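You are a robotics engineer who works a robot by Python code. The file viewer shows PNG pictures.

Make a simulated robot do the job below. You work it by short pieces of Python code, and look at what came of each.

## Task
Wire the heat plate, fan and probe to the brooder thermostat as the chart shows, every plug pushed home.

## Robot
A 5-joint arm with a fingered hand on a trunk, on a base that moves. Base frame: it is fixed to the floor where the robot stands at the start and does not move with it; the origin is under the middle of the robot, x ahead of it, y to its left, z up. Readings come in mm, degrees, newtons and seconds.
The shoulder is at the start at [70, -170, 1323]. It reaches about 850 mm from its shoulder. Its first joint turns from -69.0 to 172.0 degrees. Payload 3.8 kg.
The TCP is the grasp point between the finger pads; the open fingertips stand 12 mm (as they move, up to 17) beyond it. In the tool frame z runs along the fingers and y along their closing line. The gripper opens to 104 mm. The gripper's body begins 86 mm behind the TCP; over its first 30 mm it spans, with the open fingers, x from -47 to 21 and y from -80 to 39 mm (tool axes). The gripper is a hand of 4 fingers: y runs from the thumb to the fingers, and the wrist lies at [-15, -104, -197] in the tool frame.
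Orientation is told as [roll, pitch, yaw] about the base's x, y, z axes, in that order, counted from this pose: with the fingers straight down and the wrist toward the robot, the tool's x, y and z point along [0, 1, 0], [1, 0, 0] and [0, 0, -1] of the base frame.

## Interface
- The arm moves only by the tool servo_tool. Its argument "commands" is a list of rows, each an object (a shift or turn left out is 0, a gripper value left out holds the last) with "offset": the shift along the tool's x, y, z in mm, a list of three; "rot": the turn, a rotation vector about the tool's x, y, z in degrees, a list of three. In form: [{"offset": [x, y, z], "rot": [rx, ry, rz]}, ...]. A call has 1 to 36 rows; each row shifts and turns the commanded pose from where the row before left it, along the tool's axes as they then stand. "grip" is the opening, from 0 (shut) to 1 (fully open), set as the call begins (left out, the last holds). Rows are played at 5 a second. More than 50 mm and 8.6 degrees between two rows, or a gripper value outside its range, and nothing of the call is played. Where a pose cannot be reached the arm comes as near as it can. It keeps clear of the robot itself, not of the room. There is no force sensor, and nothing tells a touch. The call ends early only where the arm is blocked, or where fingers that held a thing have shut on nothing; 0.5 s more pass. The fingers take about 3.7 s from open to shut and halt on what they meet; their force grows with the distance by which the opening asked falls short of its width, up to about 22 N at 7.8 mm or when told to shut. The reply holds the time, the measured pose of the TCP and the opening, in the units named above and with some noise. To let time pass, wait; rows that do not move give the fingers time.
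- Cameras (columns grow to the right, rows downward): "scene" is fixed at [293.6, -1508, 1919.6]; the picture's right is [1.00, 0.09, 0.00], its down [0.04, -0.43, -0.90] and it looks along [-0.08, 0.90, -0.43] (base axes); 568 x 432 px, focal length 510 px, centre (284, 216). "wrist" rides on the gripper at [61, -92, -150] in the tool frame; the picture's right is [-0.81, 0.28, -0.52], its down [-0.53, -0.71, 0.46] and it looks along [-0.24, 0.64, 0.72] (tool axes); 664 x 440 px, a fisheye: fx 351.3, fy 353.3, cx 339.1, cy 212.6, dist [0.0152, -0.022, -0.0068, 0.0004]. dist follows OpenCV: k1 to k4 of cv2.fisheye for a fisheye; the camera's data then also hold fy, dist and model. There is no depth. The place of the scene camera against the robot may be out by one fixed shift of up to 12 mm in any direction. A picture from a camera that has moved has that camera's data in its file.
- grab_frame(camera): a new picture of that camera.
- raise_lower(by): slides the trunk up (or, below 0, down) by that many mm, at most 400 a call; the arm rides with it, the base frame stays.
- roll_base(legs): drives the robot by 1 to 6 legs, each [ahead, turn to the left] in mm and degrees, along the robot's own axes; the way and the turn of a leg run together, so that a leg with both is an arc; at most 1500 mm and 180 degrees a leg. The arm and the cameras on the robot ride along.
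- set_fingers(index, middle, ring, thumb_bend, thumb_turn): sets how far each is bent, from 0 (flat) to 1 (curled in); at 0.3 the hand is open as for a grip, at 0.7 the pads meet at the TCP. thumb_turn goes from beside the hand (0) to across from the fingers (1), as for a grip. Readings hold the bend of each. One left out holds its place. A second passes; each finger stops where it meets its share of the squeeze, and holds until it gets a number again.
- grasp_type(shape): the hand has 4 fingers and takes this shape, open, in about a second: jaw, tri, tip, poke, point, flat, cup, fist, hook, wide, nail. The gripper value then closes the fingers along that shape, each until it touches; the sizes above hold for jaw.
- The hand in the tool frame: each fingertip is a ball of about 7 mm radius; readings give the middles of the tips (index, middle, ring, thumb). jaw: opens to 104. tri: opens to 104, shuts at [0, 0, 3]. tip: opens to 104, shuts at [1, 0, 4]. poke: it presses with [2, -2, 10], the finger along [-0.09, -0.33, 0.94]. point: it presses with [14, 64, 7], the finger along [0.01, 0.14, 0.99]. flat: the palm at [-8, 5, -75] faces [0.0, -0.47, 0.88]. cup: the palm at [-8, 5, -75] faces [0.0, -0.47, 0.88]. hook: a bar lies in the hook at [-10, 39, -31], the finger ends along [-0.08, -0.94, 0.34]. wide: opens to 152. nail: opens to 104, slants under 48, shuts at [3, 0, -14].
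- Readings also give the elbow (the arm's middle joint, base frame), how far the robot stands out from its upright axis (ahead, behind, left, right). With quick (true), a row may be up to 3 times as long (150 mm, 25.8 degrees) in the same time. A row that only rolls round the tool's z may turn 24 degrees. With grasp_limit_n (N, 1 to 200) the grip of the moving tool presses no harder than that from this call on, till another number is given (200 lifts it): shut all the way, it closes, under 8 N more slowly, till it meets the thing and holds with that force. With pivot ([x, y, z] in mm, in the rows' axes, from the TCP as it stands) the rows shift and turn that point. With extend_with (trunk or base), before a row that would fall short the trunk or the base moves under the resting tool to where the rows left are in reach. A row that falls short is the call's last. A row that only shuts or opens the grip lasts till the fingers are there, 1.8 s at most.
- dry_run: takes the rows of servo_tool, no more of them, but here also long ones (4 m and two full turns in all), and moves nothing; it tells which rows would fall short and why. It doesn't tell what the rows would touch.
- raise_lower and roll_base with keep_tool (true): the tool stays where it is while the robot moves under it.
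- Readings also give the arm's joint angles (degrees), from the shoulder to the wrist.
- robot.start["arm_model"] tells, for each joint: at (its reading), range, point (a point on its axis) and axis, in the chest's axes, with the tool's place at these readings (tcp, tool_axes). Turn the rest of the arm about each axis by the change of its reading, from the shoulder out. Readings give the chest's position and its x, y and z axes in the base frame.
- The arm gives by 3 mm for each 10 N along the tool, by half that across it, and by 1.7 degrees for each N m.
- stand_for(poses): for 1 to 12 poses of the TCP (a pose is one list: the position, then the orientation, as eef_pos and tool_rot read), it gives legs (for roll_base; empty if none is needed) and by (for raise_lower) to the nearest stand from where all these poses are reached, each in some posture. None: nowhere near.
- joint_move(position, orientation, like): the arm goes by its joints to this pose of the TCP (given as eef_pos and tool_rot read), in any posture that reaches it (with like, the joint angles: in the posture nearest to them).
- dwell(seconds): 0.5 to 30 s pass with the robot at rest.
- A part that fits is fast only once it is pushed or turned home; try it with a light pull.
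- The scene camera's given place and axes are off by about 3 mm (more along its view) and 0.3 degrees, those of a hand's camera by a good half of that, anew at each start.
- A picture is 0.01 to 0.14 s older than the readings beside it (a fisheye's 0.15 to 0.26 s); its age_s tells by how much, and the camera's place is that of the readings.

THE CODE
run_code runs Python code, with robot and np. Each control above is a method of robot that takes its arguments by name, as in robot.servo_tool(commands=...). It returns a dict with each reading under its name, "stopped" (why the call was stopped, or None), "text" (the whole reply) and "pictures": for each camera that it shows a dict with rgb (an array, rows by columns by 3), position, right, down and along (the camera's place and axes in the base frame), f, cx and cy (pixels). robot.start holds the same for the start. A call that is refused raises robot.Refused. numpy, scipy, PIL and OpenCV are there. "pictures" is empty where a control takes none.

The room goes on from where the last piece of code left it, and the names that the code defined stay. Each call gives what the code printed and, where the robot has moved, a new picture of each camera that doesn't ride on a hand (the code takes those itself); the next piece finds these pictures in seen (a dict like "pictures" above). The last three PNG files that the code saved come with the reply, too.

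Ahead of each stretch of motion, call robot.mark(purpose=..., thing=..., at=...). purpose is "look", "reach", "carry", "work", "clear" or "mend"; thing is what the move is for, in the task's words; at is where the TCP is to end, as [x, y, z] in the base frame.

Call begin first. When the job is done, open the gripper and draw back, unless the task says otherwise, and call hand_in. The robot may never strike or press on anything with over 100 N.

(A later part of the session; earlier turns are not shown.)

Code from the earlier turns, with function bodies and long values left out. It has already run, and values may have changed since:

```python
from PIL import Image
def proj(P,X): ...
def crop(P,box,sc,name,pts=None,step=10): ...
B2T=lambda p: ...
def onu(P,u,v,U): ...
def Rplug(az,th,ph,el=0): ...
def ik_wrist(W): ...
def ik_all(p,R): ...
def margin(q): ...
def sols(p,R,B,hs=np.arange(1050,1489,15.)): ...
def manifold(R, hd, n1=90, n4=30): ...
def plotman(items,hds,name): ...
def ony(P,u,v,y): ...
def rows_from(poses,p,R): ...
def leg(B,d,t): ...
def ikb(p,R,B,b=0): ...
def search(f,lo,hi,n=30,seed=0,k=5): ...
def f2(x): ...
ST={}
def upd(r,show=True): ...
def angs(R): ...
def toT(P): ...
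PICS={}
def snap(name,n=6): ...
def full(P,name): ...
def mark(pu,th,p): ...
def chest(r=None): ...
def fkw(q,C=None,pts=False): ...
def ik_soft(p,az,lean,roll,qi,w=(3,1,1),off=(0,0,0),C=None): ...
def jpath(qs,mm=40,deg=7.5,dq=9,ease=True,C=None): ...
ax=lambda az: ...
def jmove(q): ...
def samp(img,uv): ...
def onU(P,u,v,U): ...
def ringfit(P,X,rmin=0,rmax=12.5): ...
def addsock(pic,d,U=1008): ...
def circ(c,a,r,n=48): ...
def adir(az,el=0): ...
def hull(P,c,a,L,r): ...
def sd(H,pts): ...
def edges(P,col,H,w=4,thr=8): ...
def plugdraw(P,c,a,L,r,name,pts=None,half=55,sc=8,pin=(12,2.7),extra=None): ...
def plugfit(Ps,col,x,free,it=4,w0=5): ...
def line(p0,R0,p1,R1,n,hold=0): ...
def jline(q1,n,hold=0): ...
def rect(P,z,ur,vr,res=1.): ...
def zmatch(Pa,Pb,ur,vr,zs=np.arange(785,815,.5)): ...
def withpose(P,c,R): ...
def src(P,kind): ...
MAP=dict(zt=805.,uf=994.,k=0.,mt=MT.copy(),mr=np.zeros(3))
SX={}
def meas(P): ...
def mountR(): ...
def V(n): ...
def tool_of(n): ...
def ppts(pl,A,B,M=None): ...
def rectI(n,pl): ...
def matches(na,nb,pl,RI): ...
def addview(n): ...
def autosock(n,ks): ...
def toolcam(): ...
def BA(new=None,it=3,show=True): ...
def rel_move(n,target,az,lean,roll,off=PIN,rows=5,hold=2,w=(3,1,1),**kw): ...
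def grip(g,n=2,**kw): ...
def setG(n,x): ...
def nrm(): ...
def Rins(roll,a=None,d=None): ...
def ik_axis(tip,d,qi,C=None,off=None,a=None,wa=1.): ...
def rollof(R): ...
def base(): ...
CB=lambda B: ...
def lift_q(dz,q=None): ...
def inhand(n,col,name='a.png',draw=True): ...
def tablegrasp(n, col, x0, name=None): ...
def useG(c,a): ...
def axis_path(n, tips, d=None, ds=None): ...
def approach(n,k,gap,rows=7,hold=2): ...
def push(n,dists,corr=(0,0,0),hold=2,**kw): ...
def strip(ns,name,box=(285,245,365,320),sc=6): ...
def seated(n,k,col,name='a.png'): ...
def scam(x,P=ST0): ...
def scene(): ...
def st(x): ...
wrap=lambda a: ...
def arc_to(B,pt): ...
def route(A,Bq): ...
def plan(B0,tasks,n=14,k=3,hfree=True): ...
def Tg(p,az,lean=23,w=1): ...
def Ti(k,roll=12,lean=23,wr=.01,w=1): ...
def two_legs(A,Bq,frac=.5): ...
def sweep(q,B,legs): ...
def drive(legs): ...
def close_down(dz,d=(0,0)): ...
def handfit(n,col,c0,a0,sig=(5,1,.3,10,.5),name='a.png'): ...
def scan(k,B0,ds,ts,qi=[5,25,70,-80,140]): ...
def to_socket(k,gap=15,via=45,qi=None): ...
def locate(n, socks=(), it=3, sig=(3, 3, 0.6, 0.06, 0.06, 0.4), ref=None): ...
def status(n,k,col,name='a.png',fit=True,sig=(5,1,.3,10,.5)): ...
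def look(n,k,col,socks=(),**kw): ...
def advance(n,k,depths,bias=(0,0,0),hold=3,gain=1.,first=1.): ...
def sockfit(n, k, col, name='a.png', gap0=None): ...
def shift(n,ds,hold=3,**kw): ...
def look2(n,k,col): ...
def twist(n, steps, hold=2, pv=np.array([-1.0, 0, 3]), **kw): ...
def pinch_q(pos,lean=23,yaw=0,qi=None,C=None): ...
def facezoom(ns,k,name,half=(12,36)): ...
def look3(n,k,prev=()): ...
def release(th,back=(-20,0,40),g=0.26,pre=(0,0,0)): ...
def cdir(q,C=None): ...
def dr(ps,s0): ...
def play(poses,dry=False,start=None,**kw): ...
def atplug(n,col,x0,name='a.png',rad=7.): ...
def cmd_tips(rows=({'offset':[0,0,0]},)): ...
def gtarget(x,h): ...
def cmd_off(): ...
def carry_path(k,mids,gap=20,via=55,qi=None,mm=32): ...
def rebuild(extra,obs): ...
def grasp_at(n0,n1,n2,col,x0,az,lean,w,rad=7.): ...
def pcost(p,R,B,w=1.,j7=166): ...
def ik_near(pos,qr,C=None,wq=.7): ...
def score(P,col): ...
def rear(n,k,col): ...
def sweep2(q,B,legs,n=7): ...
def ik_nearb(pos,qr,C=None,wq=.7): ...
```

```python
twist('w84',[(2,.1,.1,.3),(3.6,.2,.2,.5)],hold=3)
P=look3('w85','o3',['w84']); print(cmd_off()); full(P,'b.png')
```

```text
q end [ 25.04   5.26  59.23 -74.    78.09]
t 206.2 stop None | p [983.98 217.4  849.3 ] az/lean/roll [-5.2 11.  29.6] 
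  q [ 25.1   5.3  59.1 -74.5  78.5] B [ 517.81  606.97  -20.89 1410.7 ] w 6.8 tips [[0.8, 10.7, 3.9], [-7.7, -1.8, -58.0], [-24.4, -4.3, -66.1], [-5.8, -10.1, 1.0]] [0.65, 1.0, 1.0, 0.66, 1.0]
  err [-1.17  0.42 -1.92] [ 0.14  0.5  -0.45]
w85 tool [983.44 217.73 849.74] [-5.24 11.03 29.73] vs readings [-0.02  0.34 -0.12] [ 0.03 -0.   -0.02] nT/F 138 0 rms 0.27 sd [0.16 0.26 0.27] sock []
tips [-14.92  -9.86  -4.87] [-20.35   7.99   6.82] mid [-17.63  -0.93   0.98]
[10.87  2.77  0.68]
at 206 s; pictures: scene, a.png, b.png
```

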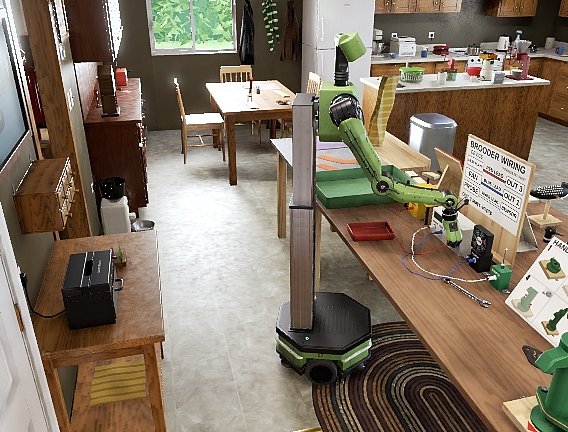

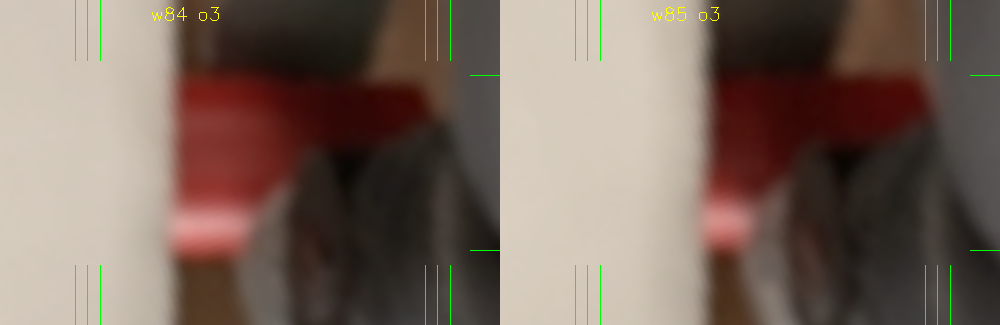

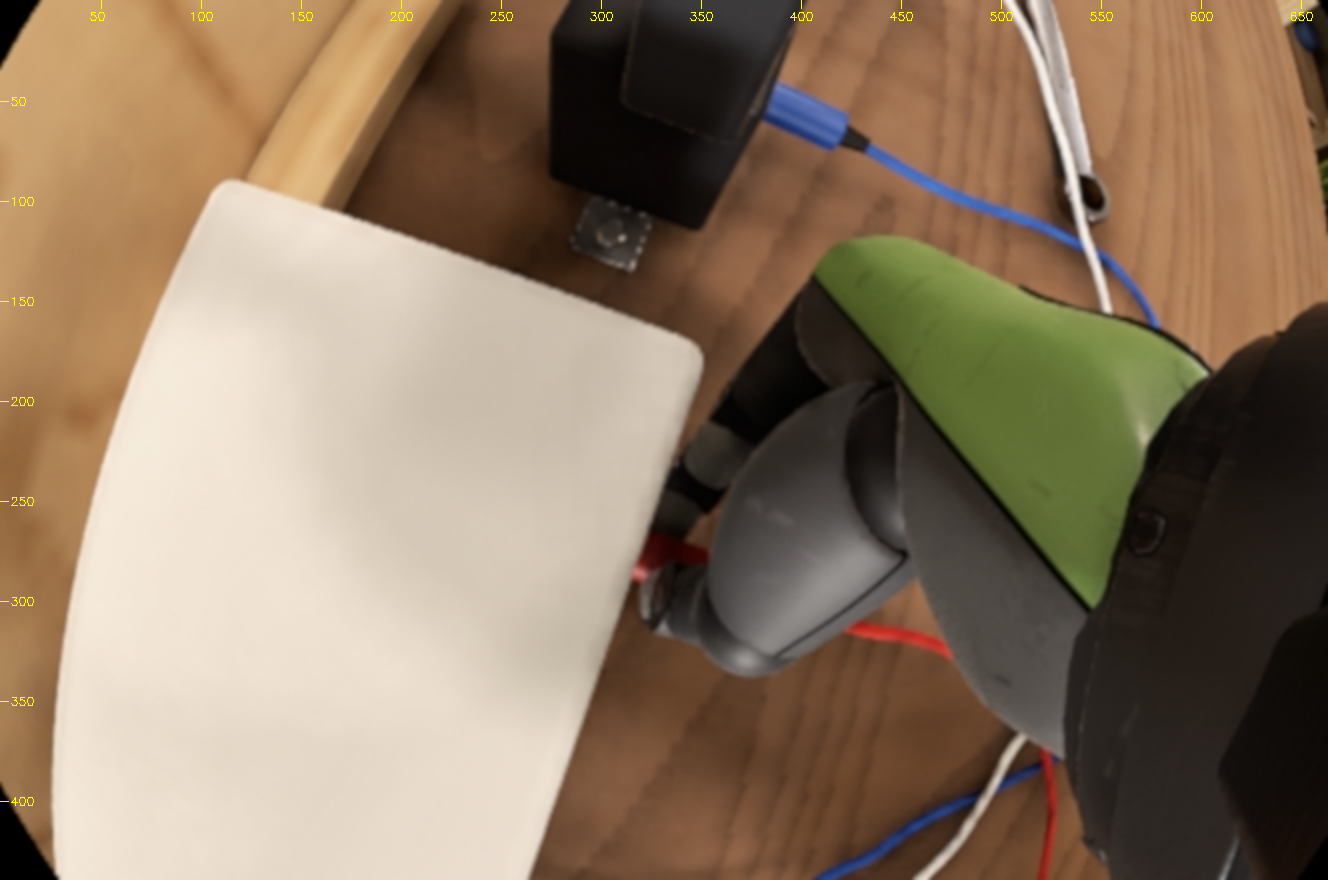

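```python
mark('work','light pull on the red plug in OUT 3',ST['p']+[-7,0,0])
twist('w85',[(-4.5,-1,-.2,.2),(-10,-2.3,-.5,.4),(-14.5,-3.3,-.7,.6),(-17.5,-4,-.9,.8)],hold=2)
P=look3('w86','o3',['w85']); print(cmd_off())
```

```text
q end [ 21.43   6.26  64.55 -75.41  77.75]
t 207.7 stop None | p [980.75 215.47 851.6 ] az/lean/roll [-3.5 12.7 28.4] 
  q [ 22.4   5.8  63.6 -74.3  77.8] B [ 522.84  608.9   -20.85 1410.  ] w 6.7 tips [[1.4, 11.1, 3.1], [-7.7, -1.8, -58.0], [-24.4, -4.3, -66.1], [-3.1, -10.3, 2.9]] [0.66, 1.0, 1.0, 0.66, 1.0]
  err [14.83  2.26  1.94] [-0.03 -1.08  0.15]
w86 tool [979.7  216.85 850.96] [-3.45 12.58 28.45] vs readings [-0.54  0.61 -0.26] [0.03 0.07 0.06] nT/F 174 0 rms 0.29 sd [0.15 0.25 0.25] sock []
tips [-17.97 -11.73  -2.83] [-21.24   7.69   6.67] mid [-19.6   -2.02   1.92]
[-2.35 -0.61 -0.86]
at 208 s; pictures: scene, a.png
```

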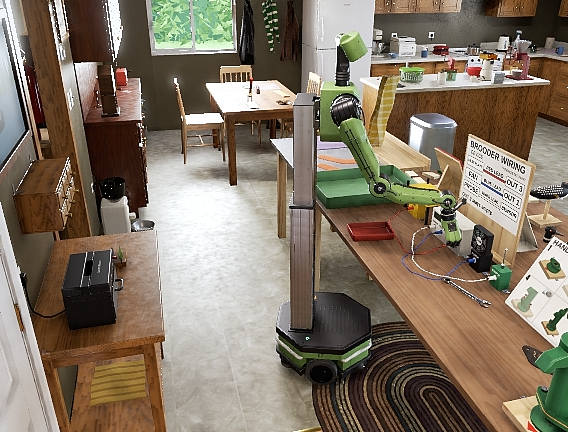

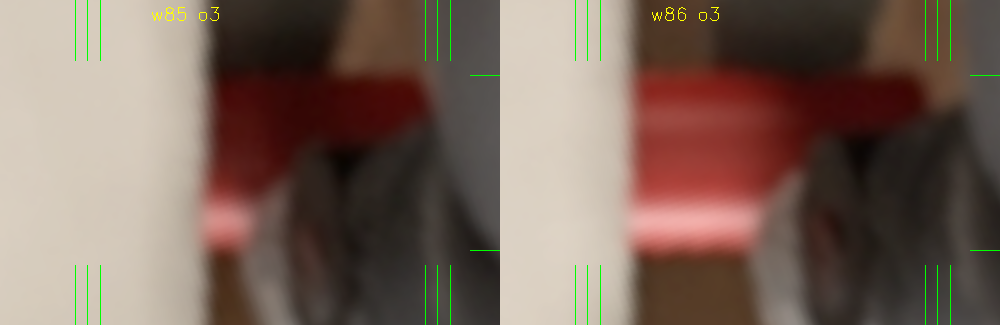

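```python
twist('w86',[(-2,0,-.4,0),(-3.5,-.1,-.8,0)],hold=2)
P=look3('w87','o3',['w86']); print(cmd_off())
```

```text
q end [ 21.72   5.93  64.47 -74.45  77.81]
t 208.8 stop None | p [978.87 216.45 850.4 ] az/lean/roll [-3.4 12.9 28.3] 
  q [ 21.9   5.8  64.3 -74.1  77.9] B [ 524.22  608.31  -20.87 1410.1 ] w 6.7 tips [[1.4, 11.1, 3.1], [-7.7, -1.8, -58.0], [-24.4, -4.3, -66.1], [-3.1, -10.3, 2.9]] [0.66, 1.0, 1.0, 0.66, 1.0]
  err [ 2.57 -0.15  0.2 ] [ 0.05 -0.27 -0.03]
w87 tool [978.73 217.   850.21] [-3.37 12.9  28.33] vs readings [-0.46  0.36 -0.11] [0.04 0.03 0.01] nT/F 173 0 rms 0.27 sd [0.14 0.26 0.25] sock []
tips [-18.92 -11.6   -3.55] [-22.21   7.84   5.9 ] mid [-20.56  -1.88   1.17]
[-5.83 -0.63 -1.57]
at 209 s; pictures: scene, a.png
```

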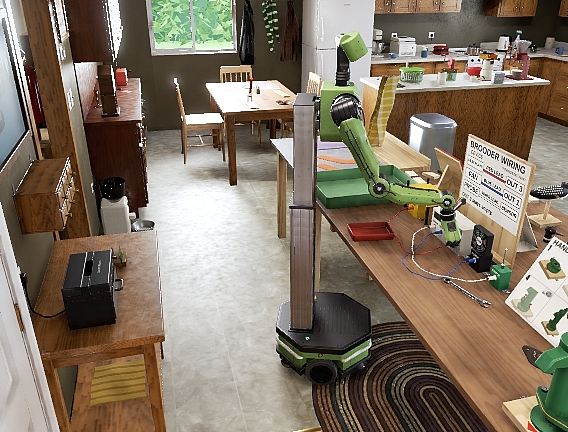

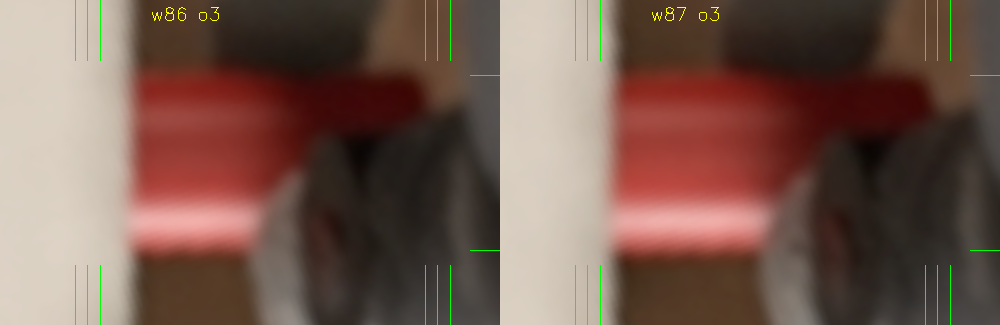

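```python
s0=fkw(ST['q']); up=-s0[1][:,2]
qa=lift_q([3,0,0.5]); q1=lift_q(up*10+[2,0,0]); q2=lift_q(up*23); q3=lift_q([-30,-12,48])
qf=ik_nearb(np.array([865,255,935.]),lift_q([-80,20,70])); print(qf,angs(fkw(qf)[1]))
p,R=fkw(qf); Pv=withpose(PICS['w87'],p+R@MAP['mt'],R@mountR())
print({k:proj(Pv,s).round().tolist() for k,s in SX.items()})
Q,ps=jpath([q2,q3,qf],mm=25); ps=[fkw(qa)]*4+[fkw(q1),fkw(q2)]+ps+[ps[-1]]*3; print([p.round().tolist() for p,R in ps]); play(ps,start=s0,dry=True)
```

```text
[  2.2    9.11 108.85 -99.98  79.55] [-4.3  10.85 25.32]
{'sens': [100.0, 379.0], 'o1': [117.0, 315.0], 'o2': [141.0, 245.0], 'o3': [170.0, 176.0], 'hp': [87.0, 533.0], 'probe': [301.0, -40.0], 'fan': [245.0, 40.0]}
[[983.0, 217.0, 851.0], [983.0, 217.0, 851.0], [983.0, 217.0, 851.0], [983.0, 217.0, 851.0], [979.0, 212.0, 859.0], [974.0, 206.0, 871.0], [968.0, 203.0, 880.0], [951.0, 204.0, 897.0], [933.0, 213.0, 910.0], [914.0, 224.0, 919.0], [894.0, 235.0, 926.0], [874.0, 247.0, 934.0], [864.0, 253.0, 937.0], [864.0, 253.0, 937.0], [864.0, 253.0, 937.0], [864.0, 253.0, 937.0]]
16 every row is in reach
fingertips at the last pose, as now bent (base frame): [[731.0, 515.0, 929.0], [714.0, 496.0, 988.0], [697.0, 491.0, 993.0], [721.0, 531.0, 939.0]]
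at 209 s; pictures: scene
```

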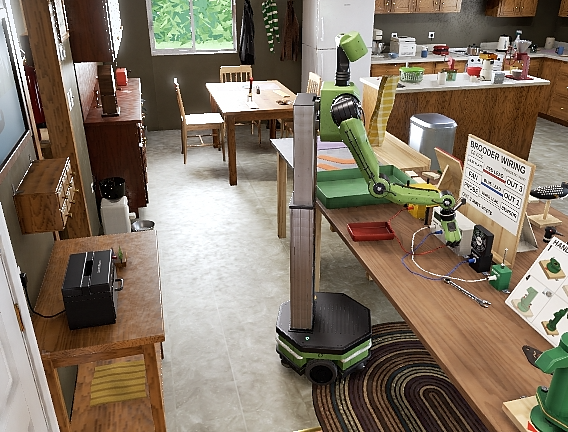

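```python
mark('clear','red plug in OUT 3',ps[-1][0])
r=play(ps,start=s0,grip=.27)
P=snap('w88'); full(P,'b.png'); locate('w88',(),it=5,sig=(1,1,.6,.06,.06,.1))
ims=[]
for k in ('o3','o1','sens','fan'):
    facezoom(['w88'],k,'t.png'); ims.append(np.array(Image.open('t.png'))[:,:500])
Image.fromarray(np.vstack([np.hstack(ims[:2]),np.hstack(ims[2:])])).save('a.png'); full(P,'b.png')
S=scene(); crop(S,(335,160,535,320),6,'c.png')
for a_ in [('w88','o3','r'),('w88','o1','b'),('w88','sens','w'),('w88','fan','b')]:
    try: rear(*a_)
    except Exception as e: print(a_,e)
```

```text
t 212.3 stop None | p [858.44 252.28 935.8 ] az/lean/roll [-4.4 10.8 25. ] 
  q [  1.6   9.4 109.  -99.5  79.6] B [ 520.61  607.99  -20.87 1409.7 ] w 29.7 tips [[-0.5, 22.0, 4.1], [-7.9, -3.2, -48.4], [-24.7, -6.6, -55.7], [-1.0, -22.6, 3.5]] [0.58, 0.93, 0.95, 0.59, 1.0]
  err [-5.8  -0.98 -1.57] [-0.32  0.07 -0.08]
w88 tool [858.61 252.5  935.1 ] [-4.37 10.77 25.13] vs readings [ 0.63  0.26 -0.2 ] [ 0.08  0.07 -0.02] nT/F 278 226 rms 0.28 sd [0.06 0.04 0.06] sock []
w88 o3 gap by rear edge -2.16 lat 0.18 az 0.7 dr 0.25 57
w88 o1 gap by rear edge -1.79 lat 0.20 az -0.2 dr 0.14 59
w88 sens gap by rear edge -2.48 lat 0.33 az 1.0 dr 0.31 55
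w88 fan gap by rear edge -1.88 lat 0.23 az -0.5 dr 0.39 48
at 212 s; pictures: scene, a.png, b.png, c.png
```

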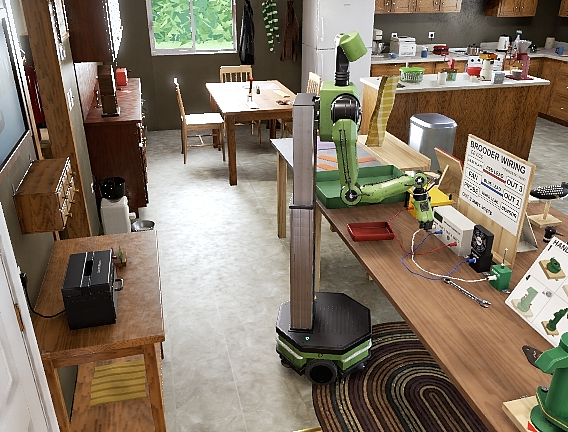

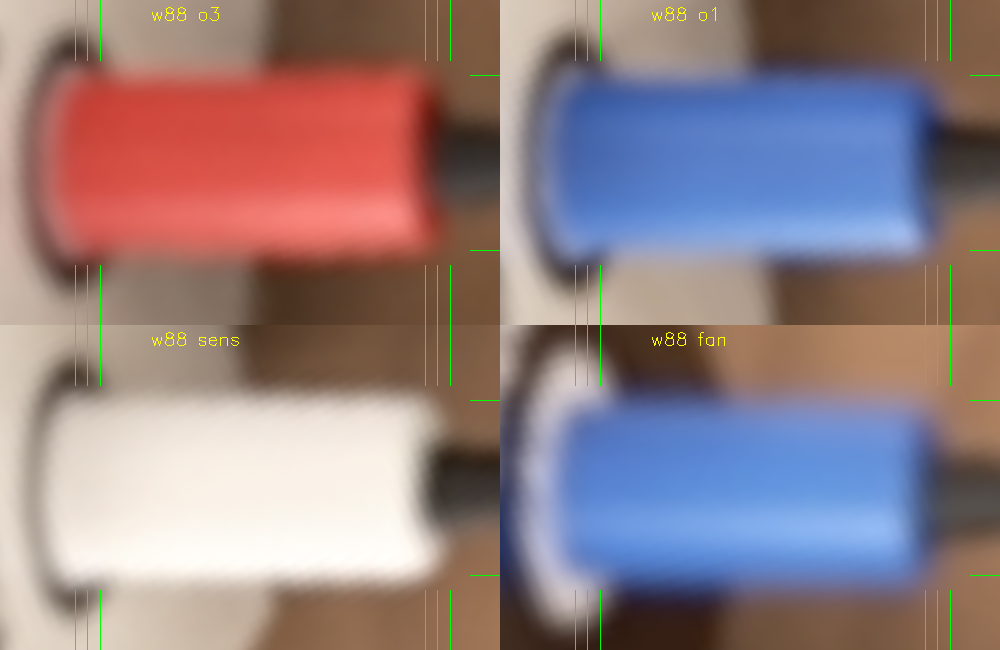

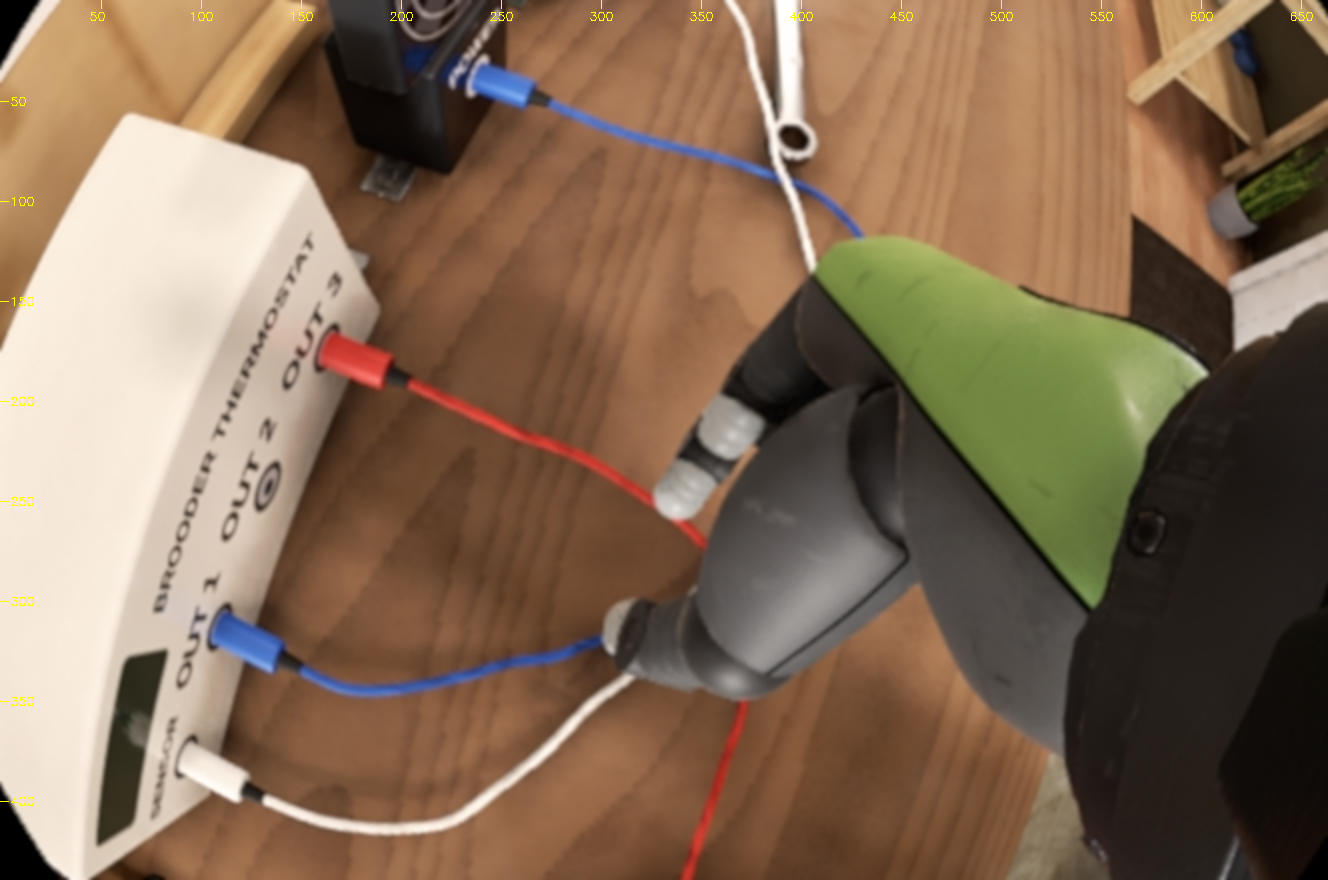

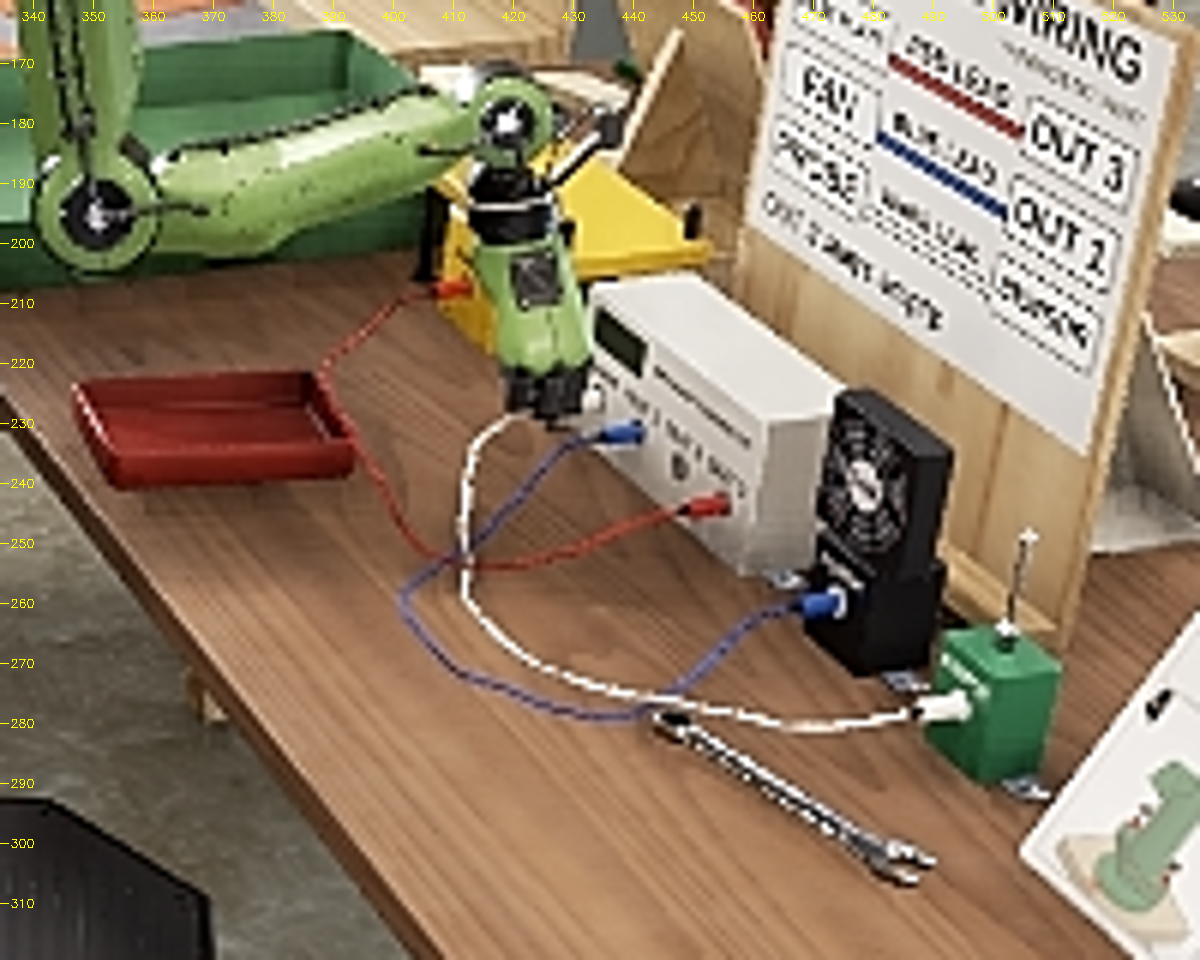

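```python
A=robot.start['pictures']['scene']['rgb']; Bc=S['rgb']; box=(300,120,568,432)
f=lambda I:np.array(Image.fromarray(I).crop(box).resize((268*3,312*3),Image.BICUBIC))
Image.fromarray(np.hstack([f(A),f(Bc)])).save('a.png')
```

```text
at 212 s; pictures: a.png
```

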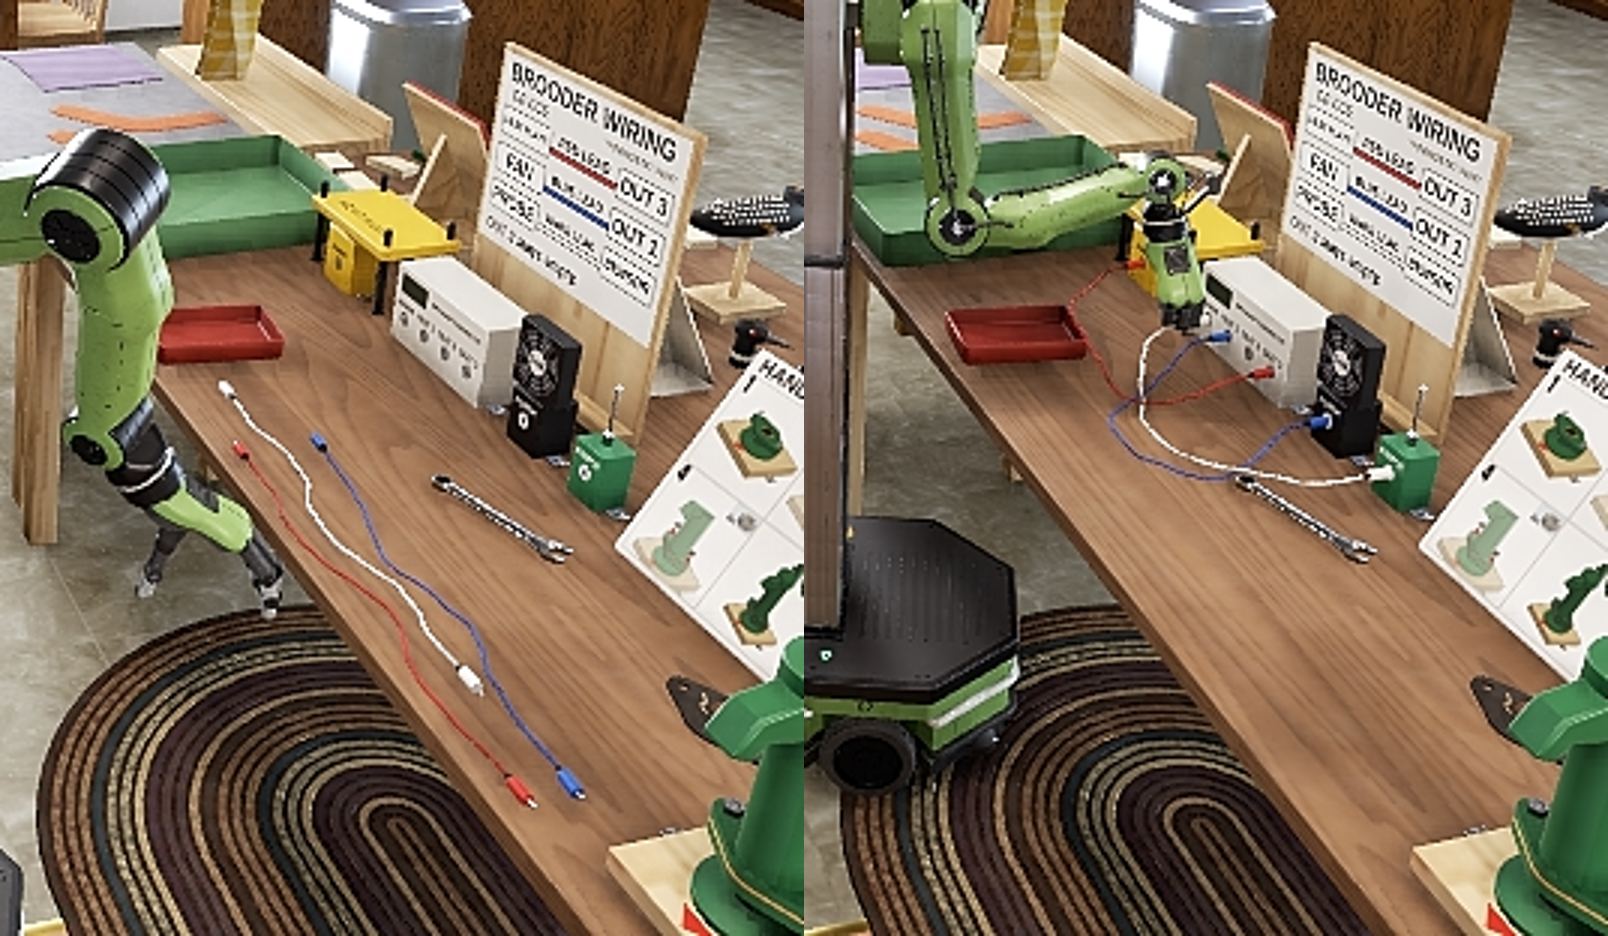

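Request:
hand_in()

```text
Handed in.
```

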